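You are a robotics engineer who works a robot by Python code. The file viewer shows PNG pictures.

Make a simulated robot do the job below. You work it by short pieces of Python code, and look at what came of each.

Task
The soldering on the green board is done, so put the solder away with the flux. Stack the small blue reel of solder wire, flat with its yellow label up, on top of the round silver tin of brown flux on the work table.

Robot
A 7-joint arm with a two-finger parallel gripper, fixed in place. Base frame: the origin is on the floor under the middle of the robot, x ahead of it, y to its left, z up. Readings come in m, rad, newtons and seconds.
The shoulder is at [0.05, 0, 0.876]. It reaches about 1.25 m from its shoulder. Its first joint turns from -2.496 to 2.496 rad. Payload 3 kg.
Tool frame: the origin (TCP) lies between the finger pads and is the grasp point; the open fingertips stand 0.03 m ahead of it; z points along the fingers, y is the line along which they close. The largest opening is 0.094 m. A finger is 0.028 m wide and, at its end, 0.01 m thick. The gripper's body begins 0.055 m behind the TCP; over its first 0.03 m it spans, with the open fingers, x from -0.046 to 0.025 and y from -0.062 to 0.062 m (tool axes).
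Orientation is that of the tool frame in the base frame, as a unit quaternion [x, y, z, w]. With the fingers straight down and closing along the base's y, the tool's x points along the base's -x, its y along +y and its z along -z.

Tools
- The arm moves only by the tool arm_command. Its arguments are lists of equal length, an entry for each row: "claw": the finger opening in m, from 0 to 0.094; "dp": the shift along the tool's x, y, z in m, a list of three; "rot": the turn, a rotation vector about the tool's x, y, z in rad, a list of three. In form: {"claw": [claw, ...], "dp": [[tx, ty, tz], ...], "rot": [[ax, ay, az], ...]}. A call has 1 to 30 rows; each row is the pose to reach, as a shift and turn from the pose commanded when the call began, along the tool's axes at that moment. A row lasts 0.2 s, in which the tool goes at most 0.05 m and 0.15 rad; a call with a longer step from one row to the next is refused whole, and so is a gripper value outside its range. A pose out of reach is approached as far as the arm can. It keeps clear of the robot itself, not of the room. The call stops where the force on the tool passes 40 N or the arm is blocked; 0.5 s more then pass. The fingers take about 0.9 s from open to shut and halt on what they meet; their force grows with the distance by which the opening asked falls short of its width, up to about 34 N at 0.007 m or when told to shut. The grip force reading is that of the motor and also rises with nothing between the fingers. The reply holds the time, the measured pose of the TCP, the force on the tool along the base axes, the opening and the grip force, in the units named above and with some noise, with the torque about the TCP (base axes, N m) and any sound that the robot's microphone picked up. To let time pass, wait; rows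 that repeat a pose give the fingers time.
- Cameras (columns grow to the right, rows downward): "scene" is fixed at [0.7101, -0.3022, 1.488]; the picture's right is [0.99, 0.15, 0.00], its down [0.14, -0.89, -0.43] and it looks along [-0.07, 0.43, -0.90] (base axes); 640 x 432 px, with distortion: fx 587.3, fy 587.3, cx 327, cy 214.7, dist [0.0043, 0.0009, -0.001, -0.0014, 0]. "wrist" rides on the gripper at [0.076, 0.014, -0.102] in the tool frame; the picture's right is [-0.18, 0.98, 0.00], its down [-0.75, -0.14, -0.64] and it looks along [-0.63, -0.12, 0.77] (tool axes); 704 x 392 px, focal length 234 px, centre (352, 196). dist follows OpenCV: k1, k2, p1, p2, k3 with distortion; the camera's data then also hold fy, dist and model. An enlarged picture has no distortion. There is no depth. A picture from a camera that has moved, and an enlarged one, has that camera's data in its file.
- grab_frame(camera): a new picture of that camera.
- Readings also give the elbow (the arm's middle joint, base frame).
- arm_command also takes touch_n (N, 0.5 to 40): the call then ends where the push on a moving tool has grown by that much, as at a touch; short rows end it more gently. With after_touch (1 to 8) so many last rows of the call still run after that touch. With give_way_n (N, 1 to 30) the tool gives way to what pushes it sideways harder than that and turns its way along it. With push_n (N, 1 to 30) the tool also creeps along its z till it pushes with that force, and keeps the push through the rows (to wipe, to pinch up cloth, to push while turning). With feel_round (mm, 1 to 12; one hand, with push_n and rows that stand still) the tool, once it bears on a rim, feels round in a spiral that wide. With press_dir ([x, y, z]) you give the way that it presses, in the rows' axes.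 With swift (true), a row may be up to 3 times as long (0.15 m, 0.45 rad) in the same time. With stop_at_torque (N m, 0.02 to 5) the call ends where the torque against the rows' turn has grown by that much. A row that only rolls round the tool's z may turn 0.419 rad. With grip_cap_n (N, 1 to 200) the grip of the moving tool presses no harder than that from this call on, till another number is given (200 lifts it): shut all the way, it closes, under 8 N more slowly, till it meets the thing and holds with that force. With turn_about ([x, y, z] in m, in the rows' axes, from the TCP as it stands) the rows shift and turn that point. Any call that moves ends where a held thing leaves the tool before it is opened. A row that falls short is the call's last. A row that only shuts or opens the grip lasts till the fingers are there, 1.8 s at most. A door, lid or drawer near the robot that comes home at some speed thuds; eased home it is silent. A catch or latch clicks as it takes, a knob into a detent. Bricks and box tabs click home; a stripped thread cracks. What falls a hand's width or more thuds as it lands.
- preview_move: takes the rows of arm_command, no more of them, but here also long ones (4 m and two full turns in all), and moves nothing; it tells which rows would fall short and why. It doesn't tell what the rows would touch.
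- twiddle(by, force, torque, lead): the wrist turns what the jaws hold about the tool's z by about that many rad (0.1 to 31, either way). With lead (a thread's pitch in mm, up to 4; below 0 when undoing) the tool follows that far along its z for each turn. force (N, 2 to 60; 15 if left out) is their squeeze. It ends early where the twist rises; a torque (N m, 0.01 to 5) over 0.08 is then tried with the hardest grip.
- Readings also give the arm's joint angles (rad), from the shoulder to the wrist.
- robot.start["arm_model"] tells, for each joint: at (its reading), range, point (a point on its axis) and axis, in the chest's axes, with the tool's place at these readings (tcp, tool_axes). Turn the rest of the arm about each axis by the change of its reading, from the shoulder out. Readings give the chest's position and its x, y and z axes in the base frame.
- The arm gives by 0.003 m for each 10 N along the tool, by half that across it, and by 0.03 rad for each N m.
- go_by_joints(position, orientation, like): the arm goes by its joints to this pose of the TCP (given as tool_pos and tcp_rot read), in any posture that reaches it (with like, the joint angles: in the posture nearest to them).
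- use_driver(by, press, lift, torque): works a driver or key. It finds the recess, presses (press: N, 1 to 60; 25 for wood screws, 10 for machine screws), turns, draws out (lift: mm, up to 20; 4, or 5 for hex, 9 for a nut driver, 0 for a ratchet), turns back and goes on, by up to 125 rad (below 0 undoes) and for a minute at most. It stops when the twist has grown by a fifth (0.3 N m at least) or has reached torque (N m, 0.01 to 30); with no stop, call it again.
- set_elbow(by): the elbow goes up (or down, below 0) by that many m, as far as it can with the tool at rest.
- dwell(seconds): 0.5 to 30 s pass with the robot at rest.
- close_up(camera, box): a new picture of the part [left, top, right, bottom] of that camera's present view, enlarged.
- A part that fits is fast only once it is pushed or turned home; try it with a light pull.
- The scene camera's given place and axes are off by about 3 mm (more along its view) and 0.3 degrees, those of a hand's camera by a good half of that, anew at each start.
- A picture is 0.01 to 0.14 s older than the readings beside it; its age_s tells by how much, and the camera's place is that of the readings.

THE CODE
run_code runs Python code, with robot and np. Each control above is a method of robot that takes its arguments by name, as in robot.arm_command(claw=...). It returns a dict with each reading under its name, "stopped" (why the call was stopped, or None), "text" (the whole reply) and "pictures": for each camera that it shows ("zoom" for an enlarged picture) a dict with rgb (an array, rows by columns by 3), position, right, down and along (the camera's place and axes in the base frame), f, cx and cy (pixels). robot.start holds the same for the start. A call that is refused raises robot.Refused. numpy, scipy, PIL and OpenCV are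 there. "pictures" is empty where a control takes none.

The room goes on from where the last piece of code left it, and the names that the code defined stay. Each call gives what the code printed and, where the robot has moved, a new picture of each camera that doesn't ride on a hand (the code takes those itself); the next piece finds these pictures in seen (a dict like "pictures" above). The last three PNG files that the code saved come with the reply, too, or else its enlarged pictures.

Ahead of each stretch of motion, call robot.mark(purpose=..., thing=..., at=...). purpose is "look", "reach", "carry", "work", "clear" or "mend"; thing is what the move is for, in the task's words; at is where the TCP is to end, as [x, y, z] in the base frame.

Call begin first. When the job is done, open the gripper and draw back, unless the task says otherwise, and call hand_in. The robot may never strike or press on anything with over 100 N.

Request:
begin()

```text
The code runs in /workdir/runs/start0.
time: 0.0
tool_pos: [0.6697, -0.3377, 0.824]
tcp_rot: [0.0, 1.0, 0.0, 0.0]
wrist_force: [0.4, -0.3, -0.7]
ft_torque: [-0.01, 0.02, -0.04]
opening: 0.094
grip_force: 0.1
joint angles: [0.489, 0.307, -0.003, 0.321, -0.007, 0.309, -0.476]
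elbow: [0.4954, -0.2364, 1.2547]
chest position: [-0.0001, -0.0126, 0.9631]
chest axes: [[1.0, -0.0002, -0.0001], [0.0002, 0.9999, 0.0125], [0.0001, -0.0125, 0.9999]]
at 0 s; pictures: scene
```

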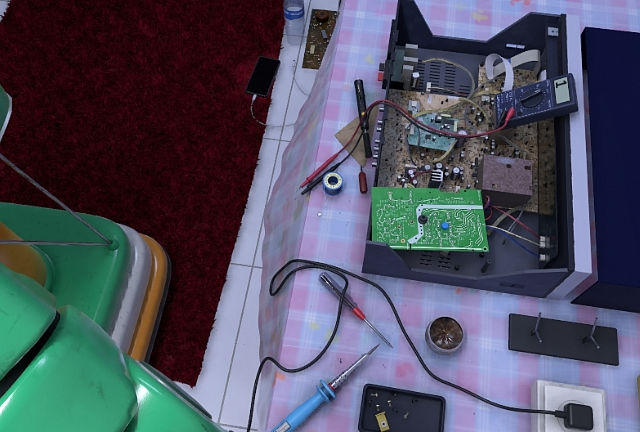

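```python
from PIL import Image
import cv2
print({k:v for k,v in robot.start.items() if k not in('pictures',)})
def save(p,name,s=1):
    im=Image.fromarray(p['rgb'].astype(np.uint8))
    if s!=1: im=im.resize((int(im.width*s),int(im.height*s)),Image.LANCZOS)
    im.save(name)
z1=robot.close_up(camera='scene',box=[280,147,386,219])
print(z1['text'])
z2=robot.close_up(camera='scene',box=[392,299,498,371])
w=robot.grab_frame(camera='wrist')
print(w['text'])
save(z1['pictures']['zoom'],'z1.png');save(z2['pictures']['zoom'],'z2.png');save(w['pictures']['wrist'],'w.png',1.5)
for p in (z1['pictures']['zoom'],z2['pictures']['zoom'],w['pictures']['wrist']):
    print({k:(v if k!='rgb' else v.shape) for k,v in p.items()})
```

```text
{'stopped': None, 'text': 'time: 0.0\ntool_pos: [0.6697, -0.3377, 0.824]\ntcp_rot: [0.0, 1.0, 0.0, 0.0]\nwrist_force: [0.4, -0.3, -0.7]\nft_torque: [-0.01, 0.02, -0.04]\nopening: 0.094\ngrip_force: 0.1\njoint angles: [0.489, 0.307, -0.003, 0.321, -0.007, 0.309, -0.476]\nelbow: [0.4954, -0.2364, 1.2547]\nchest position: [-0.0001, -0.0126, 0.9631]\nchest axes: [[1.0, -0.0002, -0.0001], [0.0002, 0.9999, 0.0125], [0.0001, -0.0125, 0.9999]]', 'time': 0.0, 'tool_pos': [0.6697, -0.3377, 0.824], 'tcp_rot': [0.0, 1.0, 0.0, 0.0], 'wrist_force': [0.4, -0.3, -0.7], 'ft_torque': [-0.01, 0.02, -0.04], 'opening': 0.094, 'grip_force': 0.1, 'joint angles': [0.489, 0.307, -0.003, 0.321, -0.007, 0.309, -0.476], 'elbow': [0.4954, -0.2364, 1.2547], 'chest position': [-0.0001, -0.0126, 0.9631], 'chest axes': [[1.0, -0.0002, -0.0001], [0.0002, 0.9999, 0.0125], [0.0001, -0.0125, 0.9999]], 'arm_model': {'at': [0.48799, 0.30753, -0.00384, 0.32132, -0.0075, 0.3091, -0.47665], 'range': [[-2.46091, 2.46091], [-0.41888, 0.64577], [-0.62832, 0.62832], [-0.29671, 0.64577], [-2.86234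, 2.86234], [-0.68068, 0.68068], [-3.00197, 3.00197]], 'point': [[0.0499, 0.011, -0.0873], [0.1135, -0.0199, 0.1429], [0.2288, -0.0796, 0.2424], [0.4968, -0.2188, 0.2949], [0.555, -0.2501, 0.2466], [0.6685, -0.3133, 0.0622], [0.6685, -0.3148, 0.0022]], 'axis': [[0.0001, -0.0125, -0.9999], [1.4066, 2.6496, -0.0331], [1.0666, -0.5861, -1.5871], [1.8538, 3.5439, -0.0628], [0.711, -0.3824, -0.5901], [1.3783, 2.6638, -0.0654], [0.0007, -0.0249, -0.9997]], 'slides': [False, False, False, False, False, False, False], 'tcp': [0.6686, -0.3182, -0.1328], 'tool_axes': [[-1.0, 0.0007, -0.0007], [0.0007, 0.9997, -0.0249], [0.0007, -0.0249, -0.9997]]}}
6.04 times; it has an f, cx and cy of its own
taken
{'position': array([ 0.7101, -0.3022,  1.488 ]), 'right': array([0.9882, 0.1529, 0.    ]), 'down': array([ 0.1378, -0.8905, -0.4336]), 'along': array([-0.0663,  0.4285, -0.9011]), 'f': 3545.8, 'cx': 283.7, 'cy': 408.7, 'age_s': 0.078, 'rgb': (435, 640, 3)}
{'position': array([ 0.7101, -0.3022,  1.488 ]), 'right': array([0.9882, 0.1529, 0.    ]), 'down': array([ 0.1378, -0.8905, -0.4336]), 'along': array([-0.0663,  0.4285, -0.9011]), 'f': 3540.3, 'cx': -392.3, 'cy': -508.5, 'age_s': 0.078, 'rgb': (435, 640, 3)}
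{'position': array([ 0.5928, -0.3262,  0.9265]), 'right': array([1.838e-01, 9.830e-01, 3.000e-04]), 'down': array([ 0.7528, -0.141 ,  0.643 ]), 'along': array([ 0.6321, -0.118 , -0.7658]), 'f': 233.7, 'cx': 352.0, 'cy': 196.0, 'age_s': 0.048, 'rgb': (392, 704, 3)}
at 0 s; pictures: z1.png, z2.png, w.png
```

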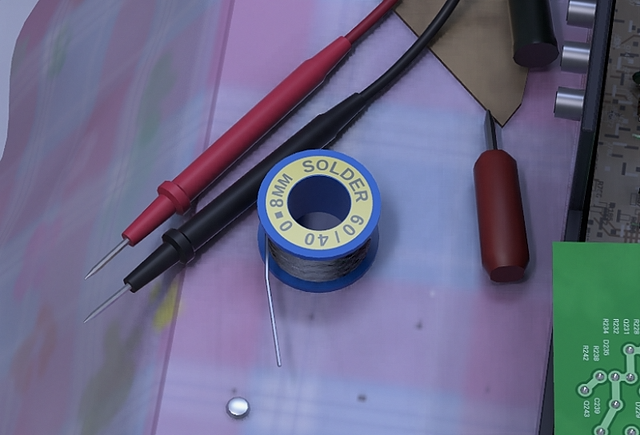

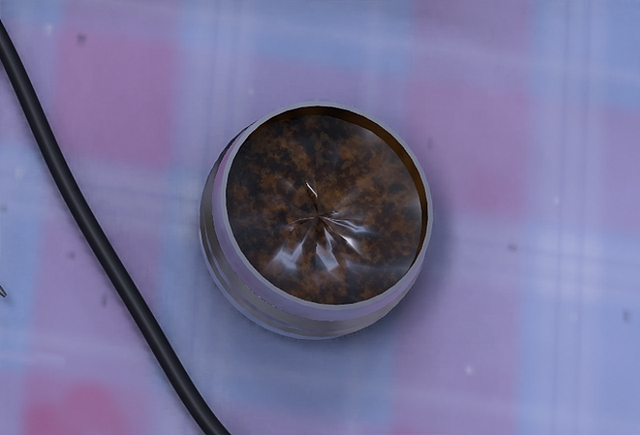

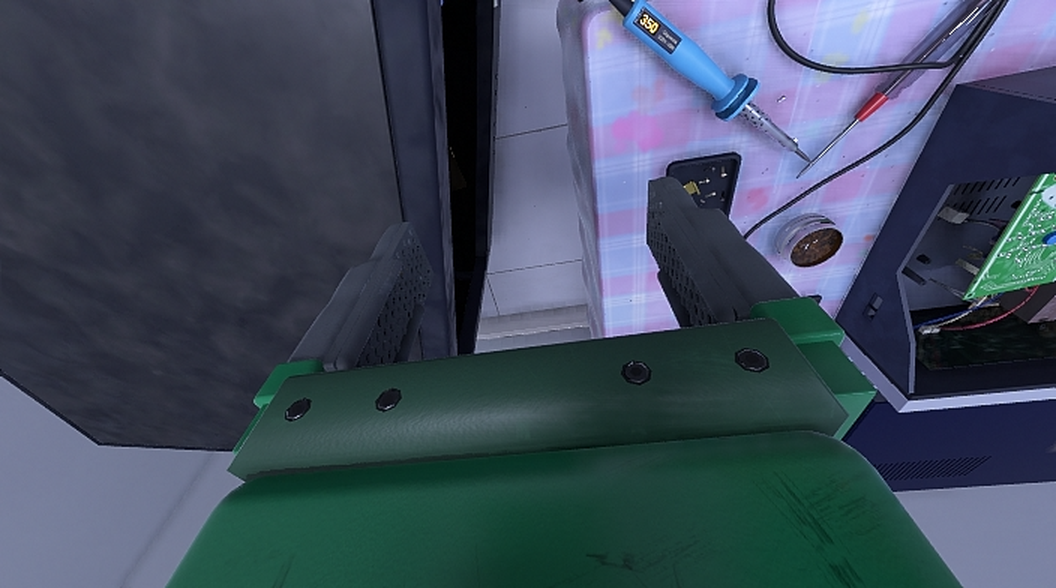

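```python
Z1=z1['pictures']['zoom'];Z2=z2['pictures']['zoom'];W0=w['pictures']['wrist']
z3=robot.close_up(camera='wrist',box=[490,90,600,190]);Z3=z3['pictures']['zoom'];save(Z3,'z3.png',1.5)
print({k:(v if k!='rgb' else v.shape) for k,v in Z3.items()})
z4=robot.close_up(camera='scene',box=[300,260,500,395]);Z4=z4['pictures']['zoom'];save(Z4,'z4.png',1.5)
print({k:(v if k!='rgb' else v.shape) for k,v in Z4.items()})
S0=robot.grab_frame(camera='scene')['pictures']['scene'];save(S0,'s.png',2)
print({k:(v if k!='rgb' else v.shape) for k,v in S0.items()})
```

```text
{'position': array([ 0.5928, -0.3262,  0.9265]), 'right': array([1.838e-01, 9.830e-01, 3.000e-04]), 'down': array([ 0.7528, -0.141 ,  0.643 ]), 'along': array([ 0.6321, -0.118 , -0.7658]), 'f': 915.9, 'cx': -404.6, 'cy': 415.5, 'age_s': 0.048, 'rgb': (392, 704, 3)}
{'position': array([ 0.7101, -0.3022,  1.488 ]), 'right': array([0.9882, 0.1529, 0.    ]), 'down': array([ 0.1378, -0.8905, -0.4336]), 'along': array([-0.0663,  0.4285, -0.9011]), 'f': 1877.1, 'cx': 86.1, 'cy': -143.4, 'age_s': 0.078, 'rgb': (435, 640, 3)}
{'position': array([ 0.7101, -0.3022,  1.488 ]), 'right': array([0.9882, 0.1529, 0.    ]), 'down': array([ 0.1378, -0.8905, -0.4336]), 'along': array([-0.0663,  0.4285, -0.9011]), 'f': 587.3, 'cx': 327.0, 'cy': 214.7, 'fy': 587.3, 'dist': array([ 0.0043,  0.0009, -0.001 , -0.0014,  0.    ]), 'model': 'radial', 'age_s': 0.078, 'rgb': (432, 640, 3)}
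at 0 s; pictures: z3.png, z4.png, s.png
```

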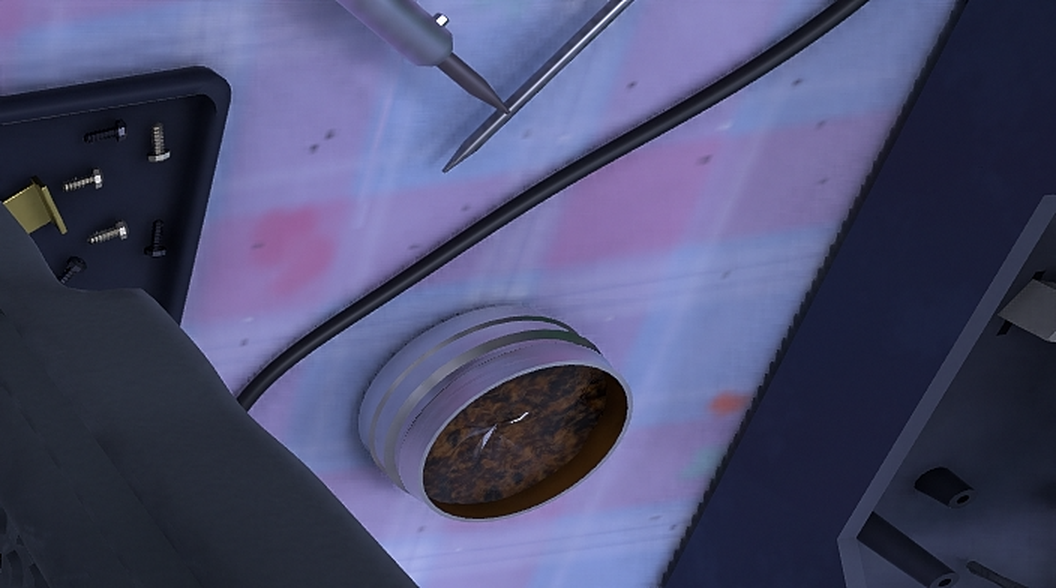

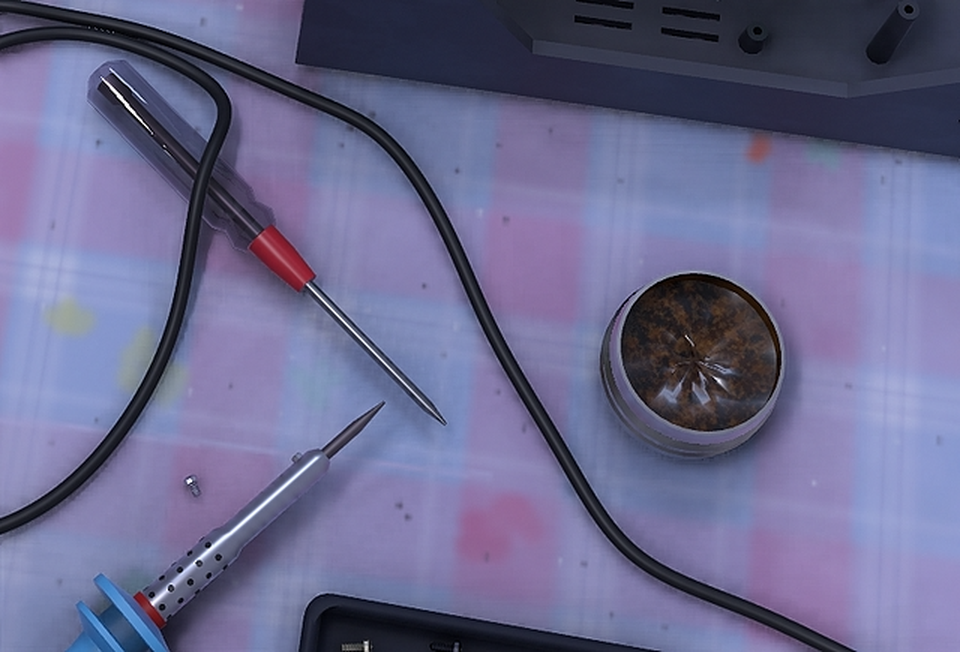

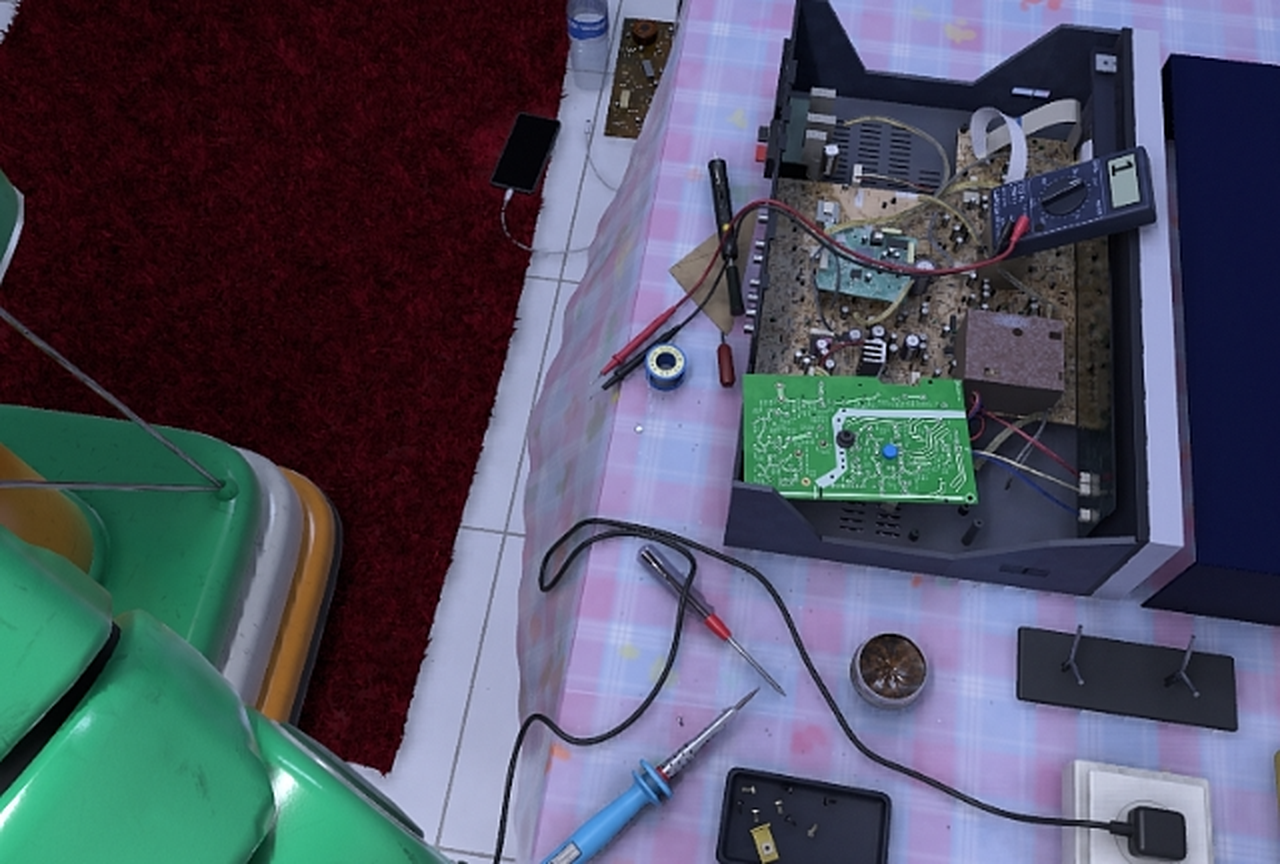

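```python
def ray(p,u,v):
    d=np.array(p['along'])+np.array(p['right'])*(u-p['cx'])/p['f']+np.array(p['down'])*(v-p['cy'])/p['f']
    return np.array(p['position']),d/np.linalg.norm(d)
def tri(*rs):
    A=np.zeros((3,3));b=np.zeros(3)
    for o,d in rs:
        M=np.eye(3)-np.outer(d,d);A+=M;b+=M@o
    x=np.linalg.solve(A,b)
    return x.round(4),[round(float(np.linalg.norm(np.cross(x-o,d))),4) for o,d in rs]
def onz(p,u,v,z):
    o,d=ray(p,u,v);return o+d*(z-o[2])/d[2]
def proj(p,X):
    X=np.asarray(X)-p['position'];z=X@p['along']
    return np.stack([p['cx']+p['f']*(X@p['right'])/z,p['cy']+p['f']*(X@p['down'])/z],-1)
pairs={'sd tip':((444,171),(445,425)),'iron tip':((510,113),(384,402)),'orange':((727,403),(759,150)),'spot1':((329,134),(399,506)),'spot2':((315,149),(408,517)),'spot3':((705,160),(525,219)),'tin ctr':((527,441),(701,352)),'flux ctr':((503,422),(697,361)),'post':((963,497),(757,33))}
for k,(a,b) in pairs.items():
    print(k,tri(ray(Z3,a[0]/1.5,a[1]/1.5),ray(Z4,b[0]/1.5,b[1]/1.5)))
```

```text
sd tip (array([ 0.7802, -0.0813,  0.5761]), [0.0013, 0.0013])
iron tip (array([ 0.7591, -0.0808,  0.592 ]), [0.0014, 0.0014])
orange (array([0.8773, 0.0306, 0.567 ]), [0.0016, 0.0016])
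spot1 (array([ 0.769 , -0.1074,  0.5667]), [0.0013, 0.0013])
spot2 (array([ 0.7721, -0.1106,  0.5676]), [0.0013, 0.0013])
spot3 (array([ 0.7999, -0.002 ,  0.5595]), [0.0003, 0.0003])
tin ctr (array([ 0.8566, -0.0504,  0.5977]), [0.0008, 0.0008])
flux ctr (array([ 0.8573, -0.0504,  0.5868]), [0.0006, 0.0006])
post (array([0.866 , 0.0437, 0.6312]), [0.0061, 0.0061])
at 0 s; pictures: none, as the robot has not moved
```

```python
def crop(p,box,s,name,curves=()):
    im=Image.fromarray(p['rgb'].astype(np.uint8)).crop(box); im=im.resize((im.width*s,im.height*s),Image.BICUBIC)
    a=np.array(im)
    for c,col in curves:
        uv=(proj(p,c)-np.array(box[:2])+0.5)*s-0.5
        for q in uv: cv2.circle(a,(int(round(q[0])),int(round(q[1]))),1,col,-1)
    Image.fromarray(a).save(name)
def circ(c,r,n=60):
    t=np.linspace(0,2*np.pi,n,endpoint=False);return np.array(c)+r*np.stack([np.cos(t),np.sin(t),0*t],1)
crop(Z1,(200,120,440,380),4,'a.png')
crop(Z2,(180,80,460,360),4,'b.png')
crop(Z3,(220,180,440,360),5,'c.png')
for z in (0.585,0.59,0.595): print(onz(Z1,319,204,z))
```

```text
[0.64370244 0.19403101 0.585     ]
[0.64407009 0.19128333 0.59      ]
[0.64443774 0.18853565 0.595     ]
at 0 s; pictures: a.png, b.png, c.png
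```

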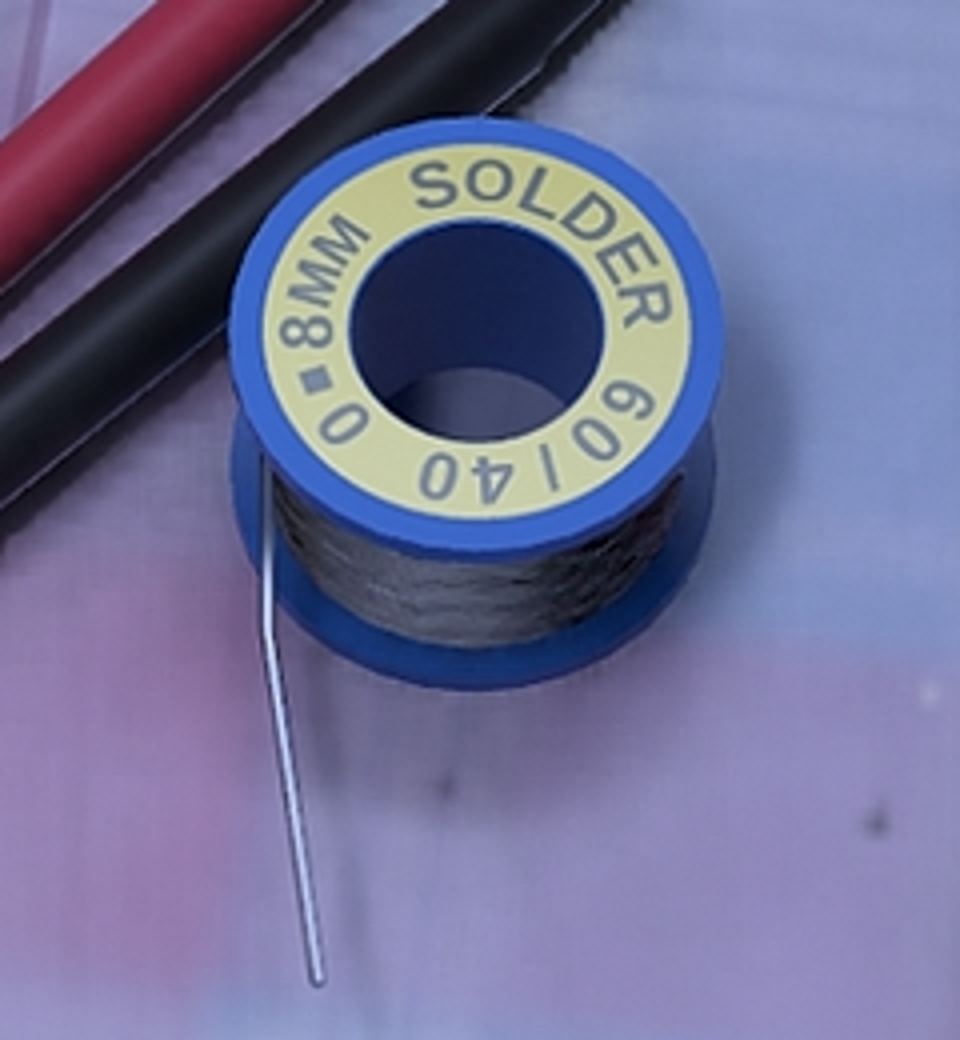

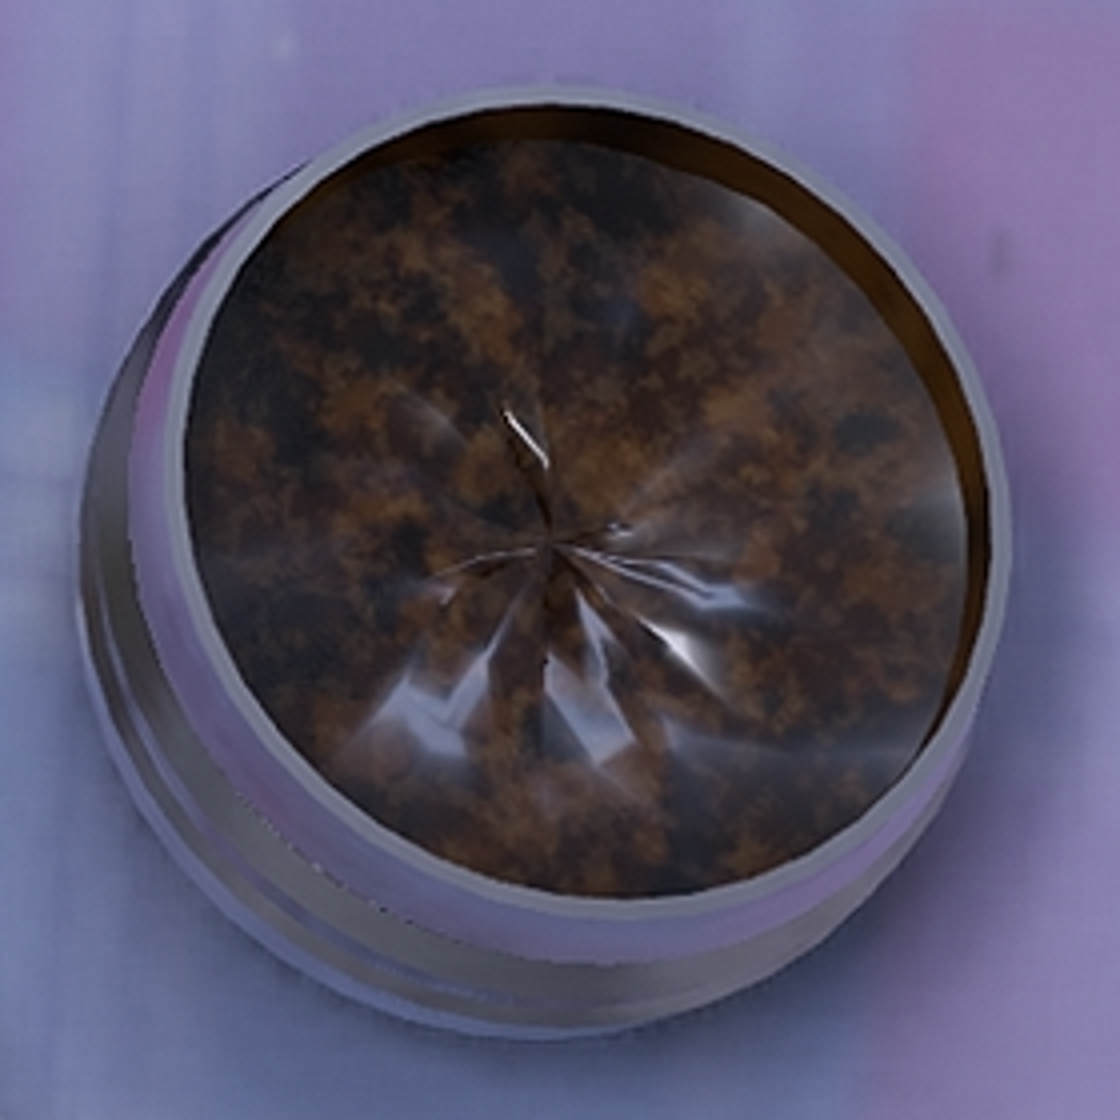

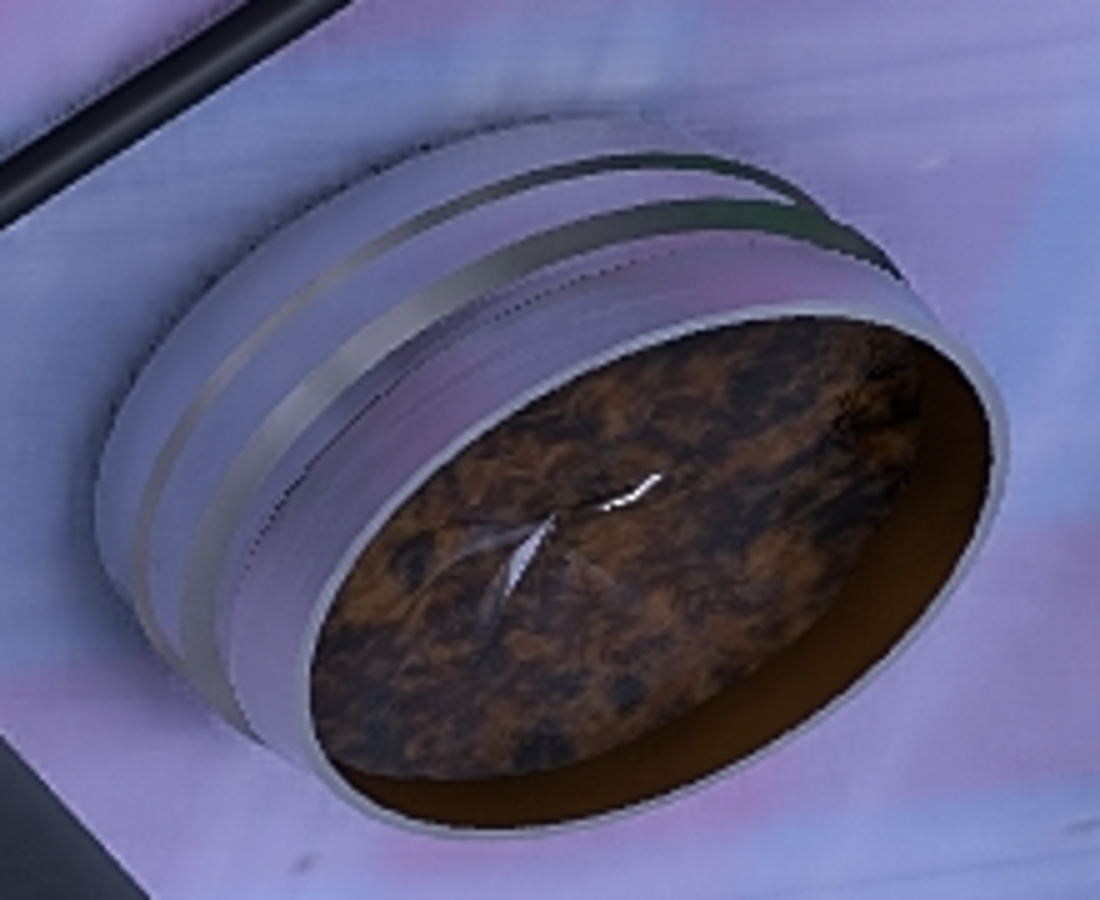

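```python
from scipy.optimize import least_squares
def un(pts,box,s): return (np.array(pts,float)+0.5)/s-0.5+np.array(box[:2])
def cres(p,pts,c,r):
    return np.array([np.linalg.norm(onz(p,u,v,c[2])[:2]-c[:2])-r for u,v in pts])
rimS=un([(550,103),(183,480),(989,500),(620,899),(300,204),(830,206),(900,777),(300,745)],(180,80),4)
rimW=un([(810,317),(990,450),(500,828),(310,690),(500,428),(800,718),(380,536),(950,560)],(220,180),5)
r=least_squares(lambda x:np.r_[cres(Z2,rimS,x[:3],x[3]),cres(Z3,rimW,x[:3],x[3])],[.857,-.05,.597,.025]);print('rim inner',r.x,np.abs(r.fun).max())
fS=un([(540,140),(700,178),(830,270),(930,410),(966,560),(940,700),(400,160)],(180,80),4)
fW=un([(922,400),(880,525),(760,660),(600,752),(450,780)],(220,180),5)
for P,rim,fl in ((Z2,rimS,fS),(Z3,rimW,fW)):
    a=least_squares(lambda x:cres(P,rim,np.array([x[0],x[1],r.x[2]]),x[2]),[.857,-.05,.025]).x
    b=least_squares(lambda x:cres(P,fl,np.array([a[0],a[1],x[0]]),a[2]),[.59])
    print(a,'flux z',b.x,np.abs(b.fun).max())
top=un([(478,116),(229,330),(725,330),(478,547),(300,180),(654,180)],(200,120),4)
bot=un([(475,691),(231,480),(717,470),(300,628),(650,622)],(200,120),4)
r2=least_squares(lambda x:np.r_[cres(Z1,top,np.array([x[0],x[1],x[2]]),x[3]),cres(Z1,bot,np.array([x[0],x[1],.567]),x[3])],[.644,.19,.59,.017]);print('reel',r2.x,np.abs(r2.fun).max())
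for n,(u,v),z in [('tail end',(279,366),.572),('tail bend',(267,280),.58),('blk probe a',(180,245),.572),('blk probe b',(335,122),.572),('blk tip',(85,321),.57),('red sd a',(497,155),.574),('red sd b',(507,275),.574),('blob',(237,407),.568),('case foot',(540,430),.567),('knob',(556,103),.6)]:
    print(n,onz(Z1,u,v,z).round(4))
for n,(u,v),zs in [('case near-left foot',(362,272),[.567]),('case near-left top',(366,241),[.62,.65,.68,.7]),('board corner',(372,187),[.62,.65,.68,.7]),('case near right foot',(545,297),[.567]),('case near right top',(572,272),[.68,.7,.72,.75])]:
    for z in zs: print(n,onz(S0,u,v,z).round(4))
```

```text
rim inner [ 0.85715172 -0.05048667  0.59717838  0.0253437 ] 0.001580975022628623
[ 0.85621638 -0.04941539  0.02550995] flux z [0.58859914] 0.00025235835736395207
[ 0.85851425 -0.05157146  0.02517586] flux z [0.58973935] 0.0006972700802245352
reel [0.64383884 0.19237211 0.58914307 0.01789458] 0.00015606000031185424
tail end [0.6393 0.1467 0.572 ]
tail bend [0.6322 0.1697 0.58  ]
blk probe a [0.6045 0.1814 0.572 ]
blk probe b [0.6433 0.2295 0.572 ]
blk tip [0.5811 0.1535 0.57  ]
red sd a [0.6925 0.2245 0.574 ]
red sd b [0.7005 0.1851 0.574 ]
blob [0.629  0.1338 0.568 ]
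case foot [0.7162 0.1403 0.567 ]
knob [0.7077 0.2294 0.6   ]
case near-left foot [0.716  0.0402 0.567 ]
case near-left top [0.7153 0.0738 0.62  ]
case near-left top [0.7151 0.0608 0.65  ]
case near-left top [0.7149 0.0478 0.68  ]
case near-left top [0.7148 0.0392 0.7   ]
board corner [0.713  0.1731 0.62  ]
board corner [0.7129 0.1567 0.65  ]
board corner [0.7128 0.1402 0.68  ]
board corner [0.7127 0.1293 0.7   ]
case near right foot [1.0163 0.043  0.567 ]
case near right top [1.0179 0.045  0.68  ]
case near right top [1.0103 0.0364 0.7   ]
case near right top [1.0027 0.0278 0.72  ]
case near right top [0.9912 0.0149 0.75  ]
at 0 s; pictures: none, as the robot has not moved
```

```python
from scipy.spatial.transform import Rotation as Ro
R0=Ro.from_quat([0,1,0,0])
cmd={'p':np.array([0.6697,-0.3377,0.824]),'yaw':0.0,'claw':0.094}
def Rof(yaw): return Ro.from_euler('z',yaw,degrees=True)*R0
def rows(P,Y,C):
    Rc=Rof(cmd['yaw'])
    return dict(claw=[float(c) for c in C],dp=[Rc.inv().apply(np.array(p)-cmd['p']).tolist() for p in P],rot=[(Rc.inv()*Rof(y)).as_rotvec().tolist() for y in Y])
def line(p,yaw,claw,n):
    s=(1-np.cos(np.pi*np.arange(1,n+1)/n))/2
    return [cmd['p']+(np.array(p)-cmd['p'])*k for k in s],[cmd['yaw']+(yaw-cmd['yaw'])*k for k in s],[claw]*n
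def run(P,Y,C,**kw):
    r=robot.arm_command(**rows(P,Y,C),**kw)
    cmd.update(p=np.array(P[-1]),yaw=Y[-1],claw=C[-1])
    print(r['text']);return r
tgt=[0.644,0.192,0.70]
P,Y,C=line(tgt,10,0.06,19)
s=(1-np.cos(np.pi*np.arange(1,20)/19))/2
for p,k in zip(P,s): p[2]=0.824+(0.70-0.824)*k**3
print(robot.preview_move(**rows(P,Y,C))['text'])
robot.mark(purpose='reach',thing='small blue reel of solder wire',at=tgt)
r=run(P,Y,C)
W1=robot.grab_frame(camera='wrist')['pictures']['wrist'];save(W1,'w.png',1.7)
u,v=proj(W1,[0.644,0.192,0.58]);print(u,v)
Z5=robot.close_up(camera='wrist',box=[int(u-80),int(v-45),int(u+80),int(v+45)])['pictures']['zoom'];save(Z5,'z5.png',2)
```

```text
every row is in reach
time: 4.7
tool_pos: [0.6436, 0.1906, 0.7007]
tcp_rot: [-0.085, 0.996, 0.0, -0.002]
wrist_force: [0.0, -0.5, 0.3]
ft_torque: [-0.03, -0.01, 0.02]
opening: 0.0602
grip_force: 0.1
joint angles: [-0.171, 0.333, -0.182, 0.398, 0.347, 0.187, 0.009]
elbow: [0.5214, 0.1853, 1.1777]
joints allow a turn about the tool's z of: [3.142, -3.316]
chest position: [-0.0001, -0.0126, 0.9631]
chest axes: [[1.0, -0.0002, -0.0001], [0.0002, 0.9999, 0.0125], [0.0001, -0.0125, 0.9999]]
354.1382154107293 108.22645983303974
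at 5 s; pictures: scene, w.png, z5.png
```

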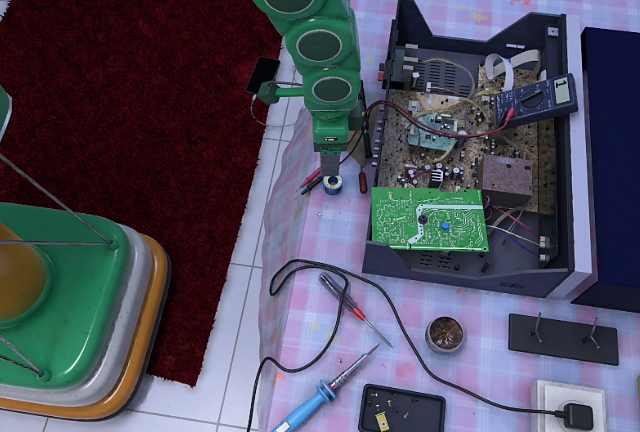

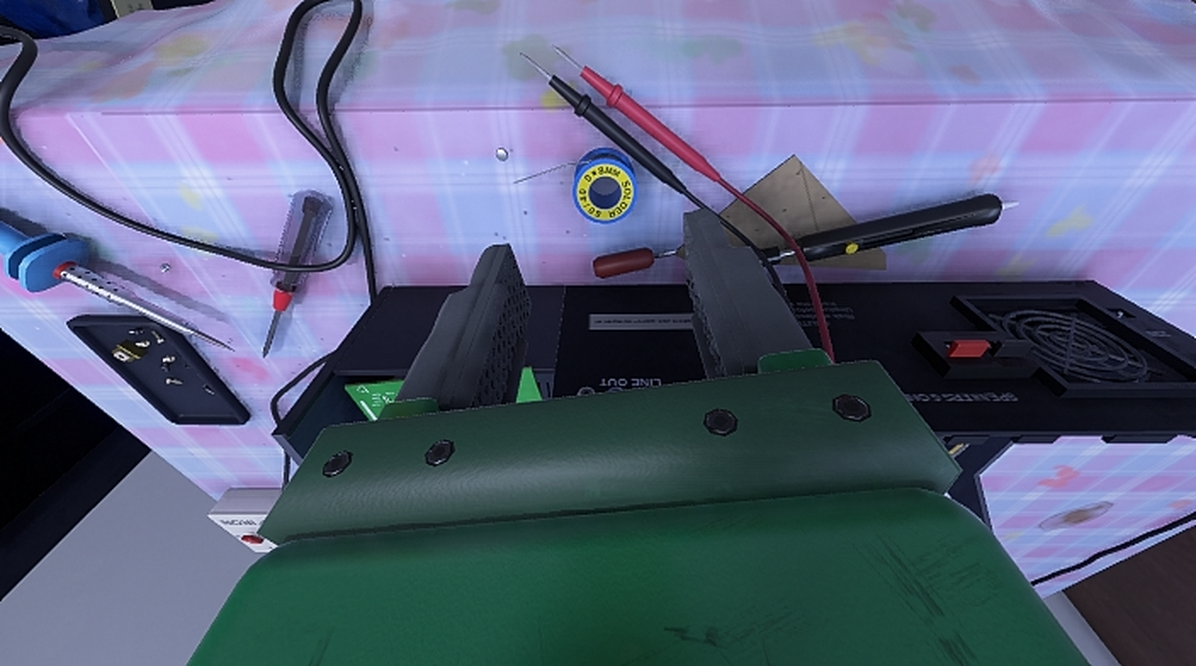

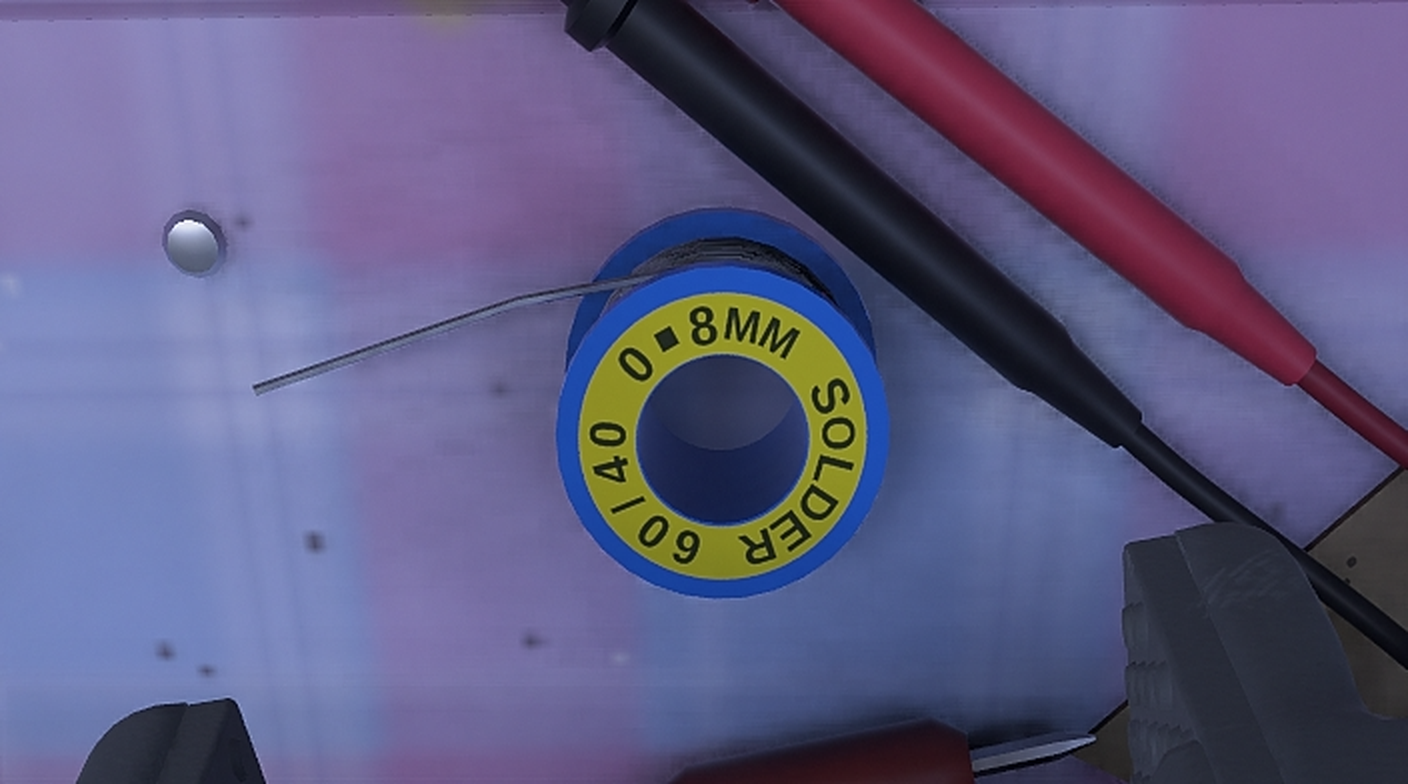

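```python
pairs={'reel top':((723,437),(319,202.3)),'tail end':((256,390),(279,365.5)),'tail bend':((516,301),(266.7,279)),'blob':((193,243),(237,407)),'spot a':((315,542),(362,398)),'spot b':((531,640),(419,325)),'spot c':((499,389),(311,316.5)),'white':((620,657),(432,293)),'probe end':((1130,430),(364,99)),'probe shoulder':((1045,356),(322,129)),'red end':((1305,368),(348,41))}
for k,(a,b) in pairs.items():
    print(k,tri(ray(Z5,a[0]/2-.25,a[1]/2-.25),ray(Z1,*b)))
topW=un([(723,265),(556,437),(889,437),(722,598),(606,318),(840,318)],(0,0),2)
botW=un([(720,208),(600,272),(840,272),(570,335),(871,335)],(0,0),2)
for zt in (0.566,0.568,0.57):
    r3=least_squares(lambda x:np.r_[cres(Z5,topW,np.array([x[0],x[1],x[2]]),x[3]),cres(Z5,botW,np.array([x[0],x[1],zt]),x[3])],[.644,.19,.59,.017]);print('reel',r3.x,np.abs(r3.fun).max())
print({k:(v if k!='rgb' else v.shape) for k,v in Z5.items()})
Z6=robot.close_up(camera='scene',box=[250,75,430,200])['pictures']['zoom'];save(Z6,'z6.png',2)
Z7=robot.close_up(camera='wrist',box=[220,100,500,256])['pictures']['zoom'];save(Z7,'z7.png',2)
Rt=Ro.from_quat(r['tcp_rot']);tp=np.array(r['tool_pos'])
for sy in(-1,1):
  for sx in (-1,1):
    X=tp+Rt.apply([sx*.014,sy*.03,.03]);print(sx,sy,proj(Z6,X)*2,proj(Z7,X)*2,proj(Z5,X)*2)
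```

```text
reel top (array([0.6446, 0.1932, 0.5889]), [0.0009, 0.0009])
tail end (array([0.6411, 0.1429, 0.5816]), [0.0013, 0.0013])
tail bend (array([0.6331, 0.1713, 0.5791]), [0.0013, 0.0013])
blob (array([0.6301, 0.1352, 0.5665]), [0.0014, 0.0014])
spot a (array([0.665 , 0.144 , 0.5658]), [0.0012, 0.0012])
spot b (array([0.6779, 0.1694, 0.5667]), [0.001, 0.001])
spot c (array([0.6466, 0.1676, 0.5665]), [0.0013, 0.0013])
white (array([0.6802, 0.1804, 0.5669]), [0.001, 0.001])
probe end (array([0.6511, 0.2398, 0.5714]), [0.0008, 0.0008])
probe shoulder (array([0.6413, 0.2281, 0.5724]), [0.0022, 0.0022])
red end (array([0.6436, 0.2577, 0.5739]), [0.0008, 0.0008])
reel [0.64667655 0.19367504 0.58664537 0.01768147] 0.00029999138454022897
reel [0.64599545 0.19365499 0.58847108 0.01753219] 0.00029745863962533925
reel [0.64531435 0.19363494 0.59029678 0.01738292] 0.0002949259488045676
{'position': array([0.566 , 0.1913, 0.8029]), 'right': array([ 0.0141,  0.9999, -0.001 ]), 'down': array([ 0.7674, -0.0101,  0.641 ]), 'along': array([ 0.641 , -0.0098, -0.7675]), 'f': 1017.7, 'cx': 343.3, 'cy': 579.3, 'age_s': 0.037, 'rgb': (392, 704, 3)}
-1 -1 [653.65796478 681.75375085] [474.19381353 406.6382169 ] [ 357.92989956 1027.27183332]
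1 -1 [531.64668165 683.29012795] [409.81142019 227.87916357] [246.3271714  717.40453886]
-1 1 [646.57497112 460.30376132] [908.27812353 340.250303  ] [1110.38706577  912.19266456]
1 1 [527.84840347 461.72895742] [896.06969373 143.84180435] [1089.22453979  571.7311945 ]
at 5 s; pictures: z6.png, z7.png
```

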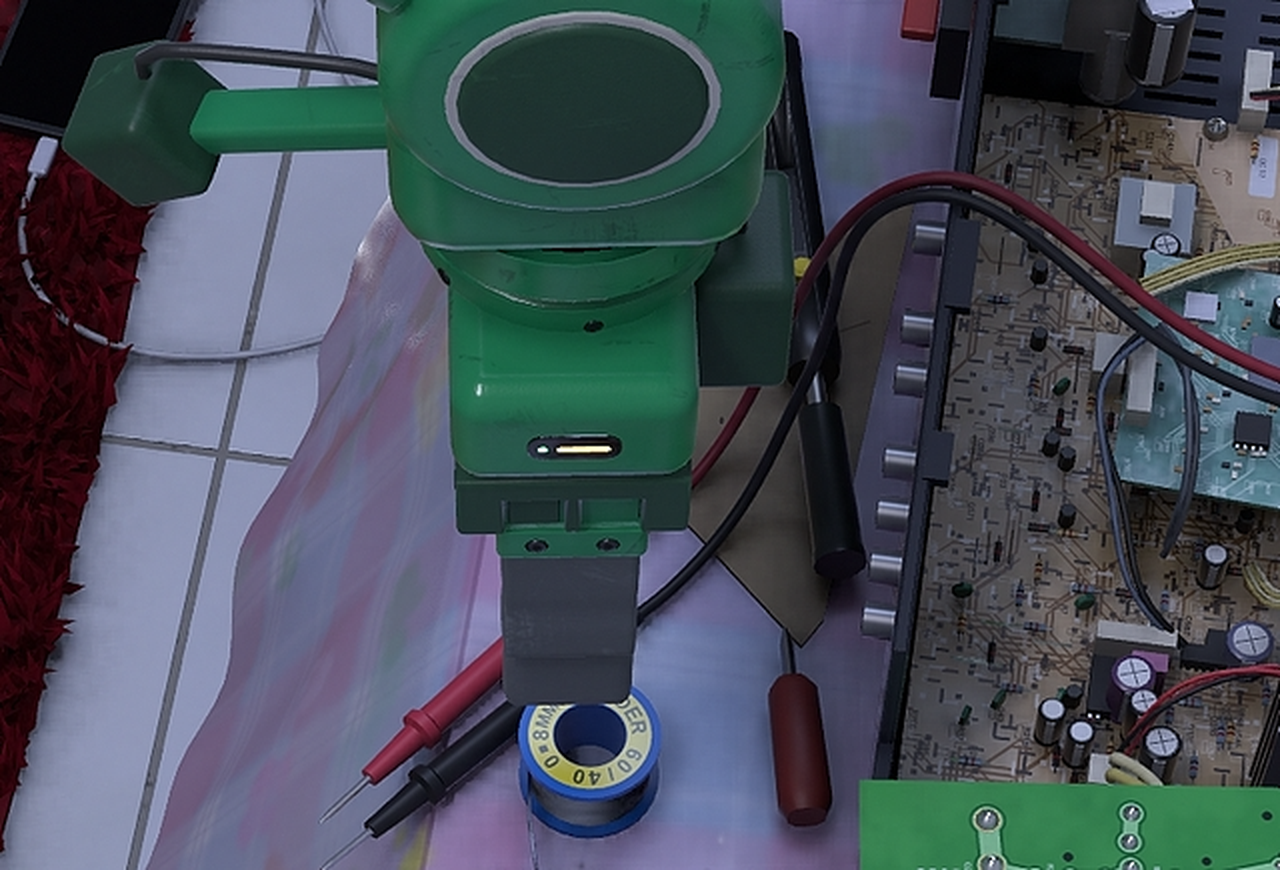

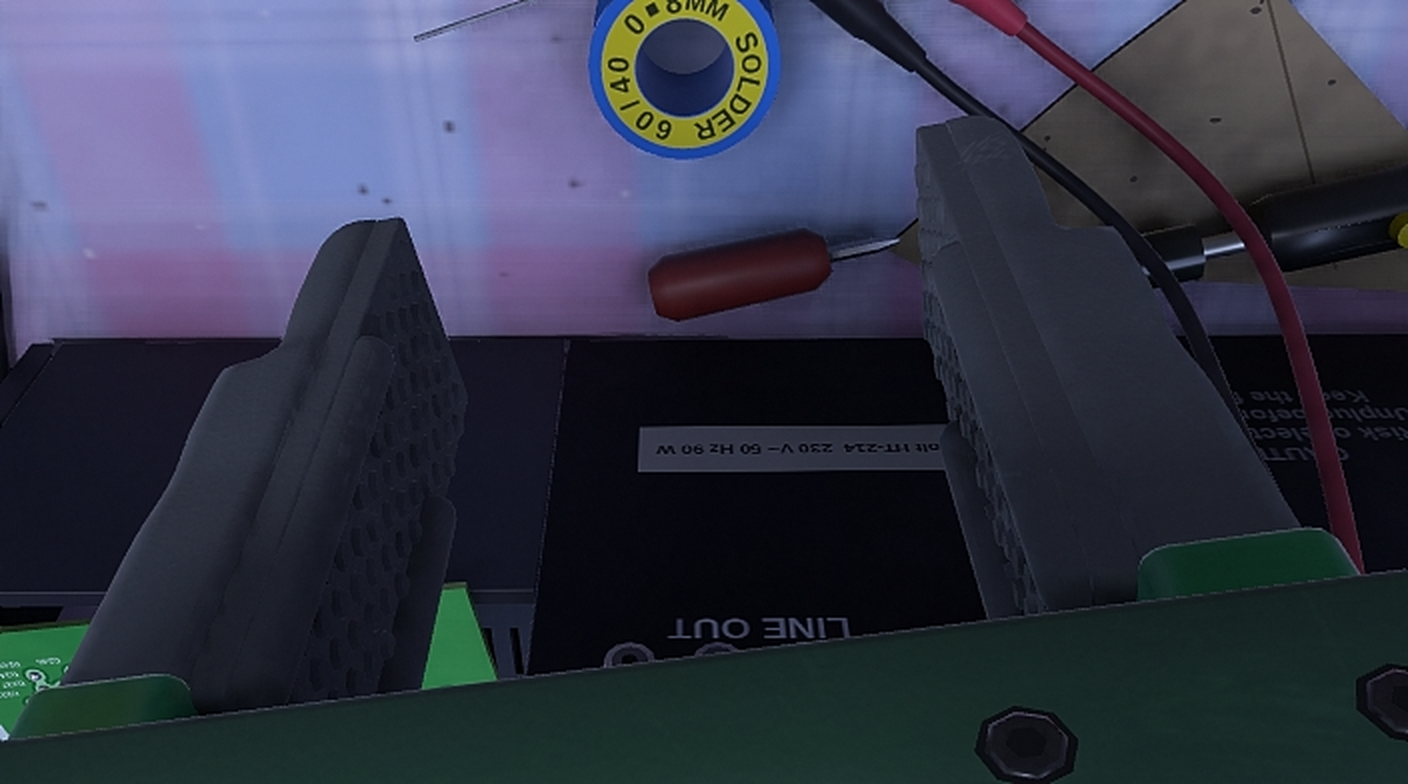

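```python
obs=[]
A={'sd tip':((444,171),(445,425)),'iron tip':((510,113),(384,402)),'T orange':((727,403),(759,150)),'T spot1':((329,134),(399,506)),'T spot2':((315,149),(408,517)),'flux ctr':((497,424),(697,361))}
for k,(a,b) in A.items(): obs+= [(k,Z3,'w',(np.array(a)+.5)/1.5-.5),(k,Z4,'s',(np.array(b)+.5)/1.5-.5)]
for k,(a,b) in pairs.items():
    if k=='probe shoulder': continue
    kk=('T '+k) if k.startswith('spot') or k=='white' else k
    obs+=[(kk,Z5,'w',(np.array(a)+.5)/2-.5),(kk,Z1,'s',np.array(b,float))]
obs+=[('sd tip',W1,'w',(np.array([264,358])+.5)/1.7-.5),('iron tip',W1,'w',(np.array([235,350])+.5)/1.7-.5)]
names=sorted({o[0] for o in obs})
X0=np.array([tri(*[ray(o[1],*o[3]) for o in obs if o[0]==n])[0] for n in names])
def adj(p,e):
    M=np.stack([p['right'],p['down'],p['along']],1);M2=M@Ro.from_rotvec(e[3:]).as_matrix()
    q=dict(p);q.update(position=p['position']+M@e[:3],right=M2[:,0],down=M2[:,1],along=M2[:,2]);return q
def F(x):
    es,ew,zt=x[:6],x[6:12],x[12];X=x[13:].reshape(-1,3)
    res=[es[:3]/np.array([.003,.003,.005]),es[3:]/.005,ew[:3]/.0018,ew[3:]/.003]
    for n,p,c,uv in obs:
        q=adj(p,es if c=='s' else ew);P_=X[names.index(n)]
        d=(P_-q['position'])@q['along']
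        res.append((proj(q,P_)-uv)/max(1.0,0.0005*p['f']/d))
    res.append(np.array([(X[i,2]-zt)/.0003 for i,n in enumerate(names) if n.startswith('T ')]))
    q=adj(Z6,es);res.append((proj(q,tp+Rt.apply([0,-.035,.03]))-np.array([567,703])/2)/np.array([1.5,3]))
    q=adj(Z5,ew)
    m=(proj(q,tp+Rt.apply([.014,-.0315,.03]))+proj(q,tp+Rt.apply([.014,.0315,.03])))/2
    res.append((m-np.array([677,621])/2)/np.array([3,7]))
    return np.concatenate(res)
b=least_squares(F,np.r_[np.zeros(12),.567,X0.ravel()],x_scale=0.001,loss='soft_l1')
es,ew=b.x[:6],b.x[6:12];print(es.round(4),ew.round(4),'table',b.x[12],'cost',b.cost)
cov=np.linalg.inv(b.jac.T@b.jac);print('sd table',cov[12,12]**.5)
for n,X in zip(names,b.x[13:].reshape(-1,3)): print(n,X.round(4))
rr=least_squares(lambda x:np.r_[cres(adj(Z2,es),rimS,x[:3],x[3]),cres(adj(Z3,ew),rimW,x[:3],x[3])],[.857,-.05,.597,.025]);print('rim inner',rr.x,np.abs(rr.fun).max())
print('case corner top',tri(ray(adj(S0,es),366,241),ray(adj(W1,ew),273/1.7,433/1.7)))
print('board corner',tri(ray(adj(Z6,es),430,390),ray(adj(Z7,ew),466/2,585/2)))
```

```text
[ 0.0018  0.0001 -0.0007 -0.0017  0.0035  0.0016] [-0.0003  0.0018  0.0007 -0.0009 -0.0003 -0.0029] table 0.5632344198048115 cost 4.098169864943493
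sd table 0.0018725720896811855
T orange [0.8822 0.0318 0.5633]
T spot a [0.6696 0.1433 0.5632]
T spot b [0.6828 0.1691 0.5632]
T spot c [0.6512 0.1672 0.5632]
T spot1 [ 0.7731 -0.1072  0.5632]
T spot2 [ 0.7765 -0.1101  0.5632]
T white [0.6852 0.1803 0.5632]
blob [0.6344 0.1344 0.5642]
flux ctr [ 0.8625 -0.0502  0.5829]
iron tip [ 0.7631 -0.0802  0.5882]
probe end [0.6562 0.2413 0.5652]
red end [0.6487 0.26   0.5666]
reel top [0.6492 0.1933 0.5848]
sd tip [ 0.7844 -0.0808  0.5725]
tail bend [0.6374 0.171  0.5758]
tail end [0.6455 0.1422 0.5791]
rim inner [ 0.86173896 -0.05033401  0.59490241  0.02546349] 0.0005452547373918197
case corner top (array([0.719 , 0.04  , 0.6937]), [0.0011, 0.0011])
board corner (array([0.7175, 0.1533, 0.6532]), [0.0003, 0.0003])
at 5 s; pictures: none, as the robot has not moved
```

```python
u,v=proj(W1,[0.775,-0.07,0.565]);print(u,v)
Z8=robot.close_up(camera='wrist',box=[int(u-60),int(v-34),int(u+60),int(v+34)])['pictures']['zoom'];save(Z8,'z8.png',2)
Z9=robot.close_up(camera='wrist',box=[165,80,325,170])['pictures']['zoom'];save(Z9,'z9.png',2)
Z10=robot.close_up(camera='scene',box=[280,195,400,276])['pictures']['zoom'];save(Z10,'z10.png',2)
for n,X in zip(names,b.x[13:].reshape(-1,3)): print(n,(proj(adj(Z8,ew),X)*2).round())
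```

```text
162.9933706369861 203.71278570349483
T orange [1820.  924.]
T spot a [2402. -505.]
T spot b [2689. -376.]
T spot c [2645. -709.]
T spot1 [404. 357.]
T spot2 [397. 379.]
T white [2806. -354.]
blob [2240. -902.]
flux ctr [1125.  955.]
iron tip [431. 436.]
probe end [3482. -653.]
red end [3713. -736.]
reel top [2943. -643.]
sd tip [627. 479.]
tail bend [2668. -825.]
tail end [2324. -707.]
at 5 s; pictures: z8.png, z9.png, z10.png
```

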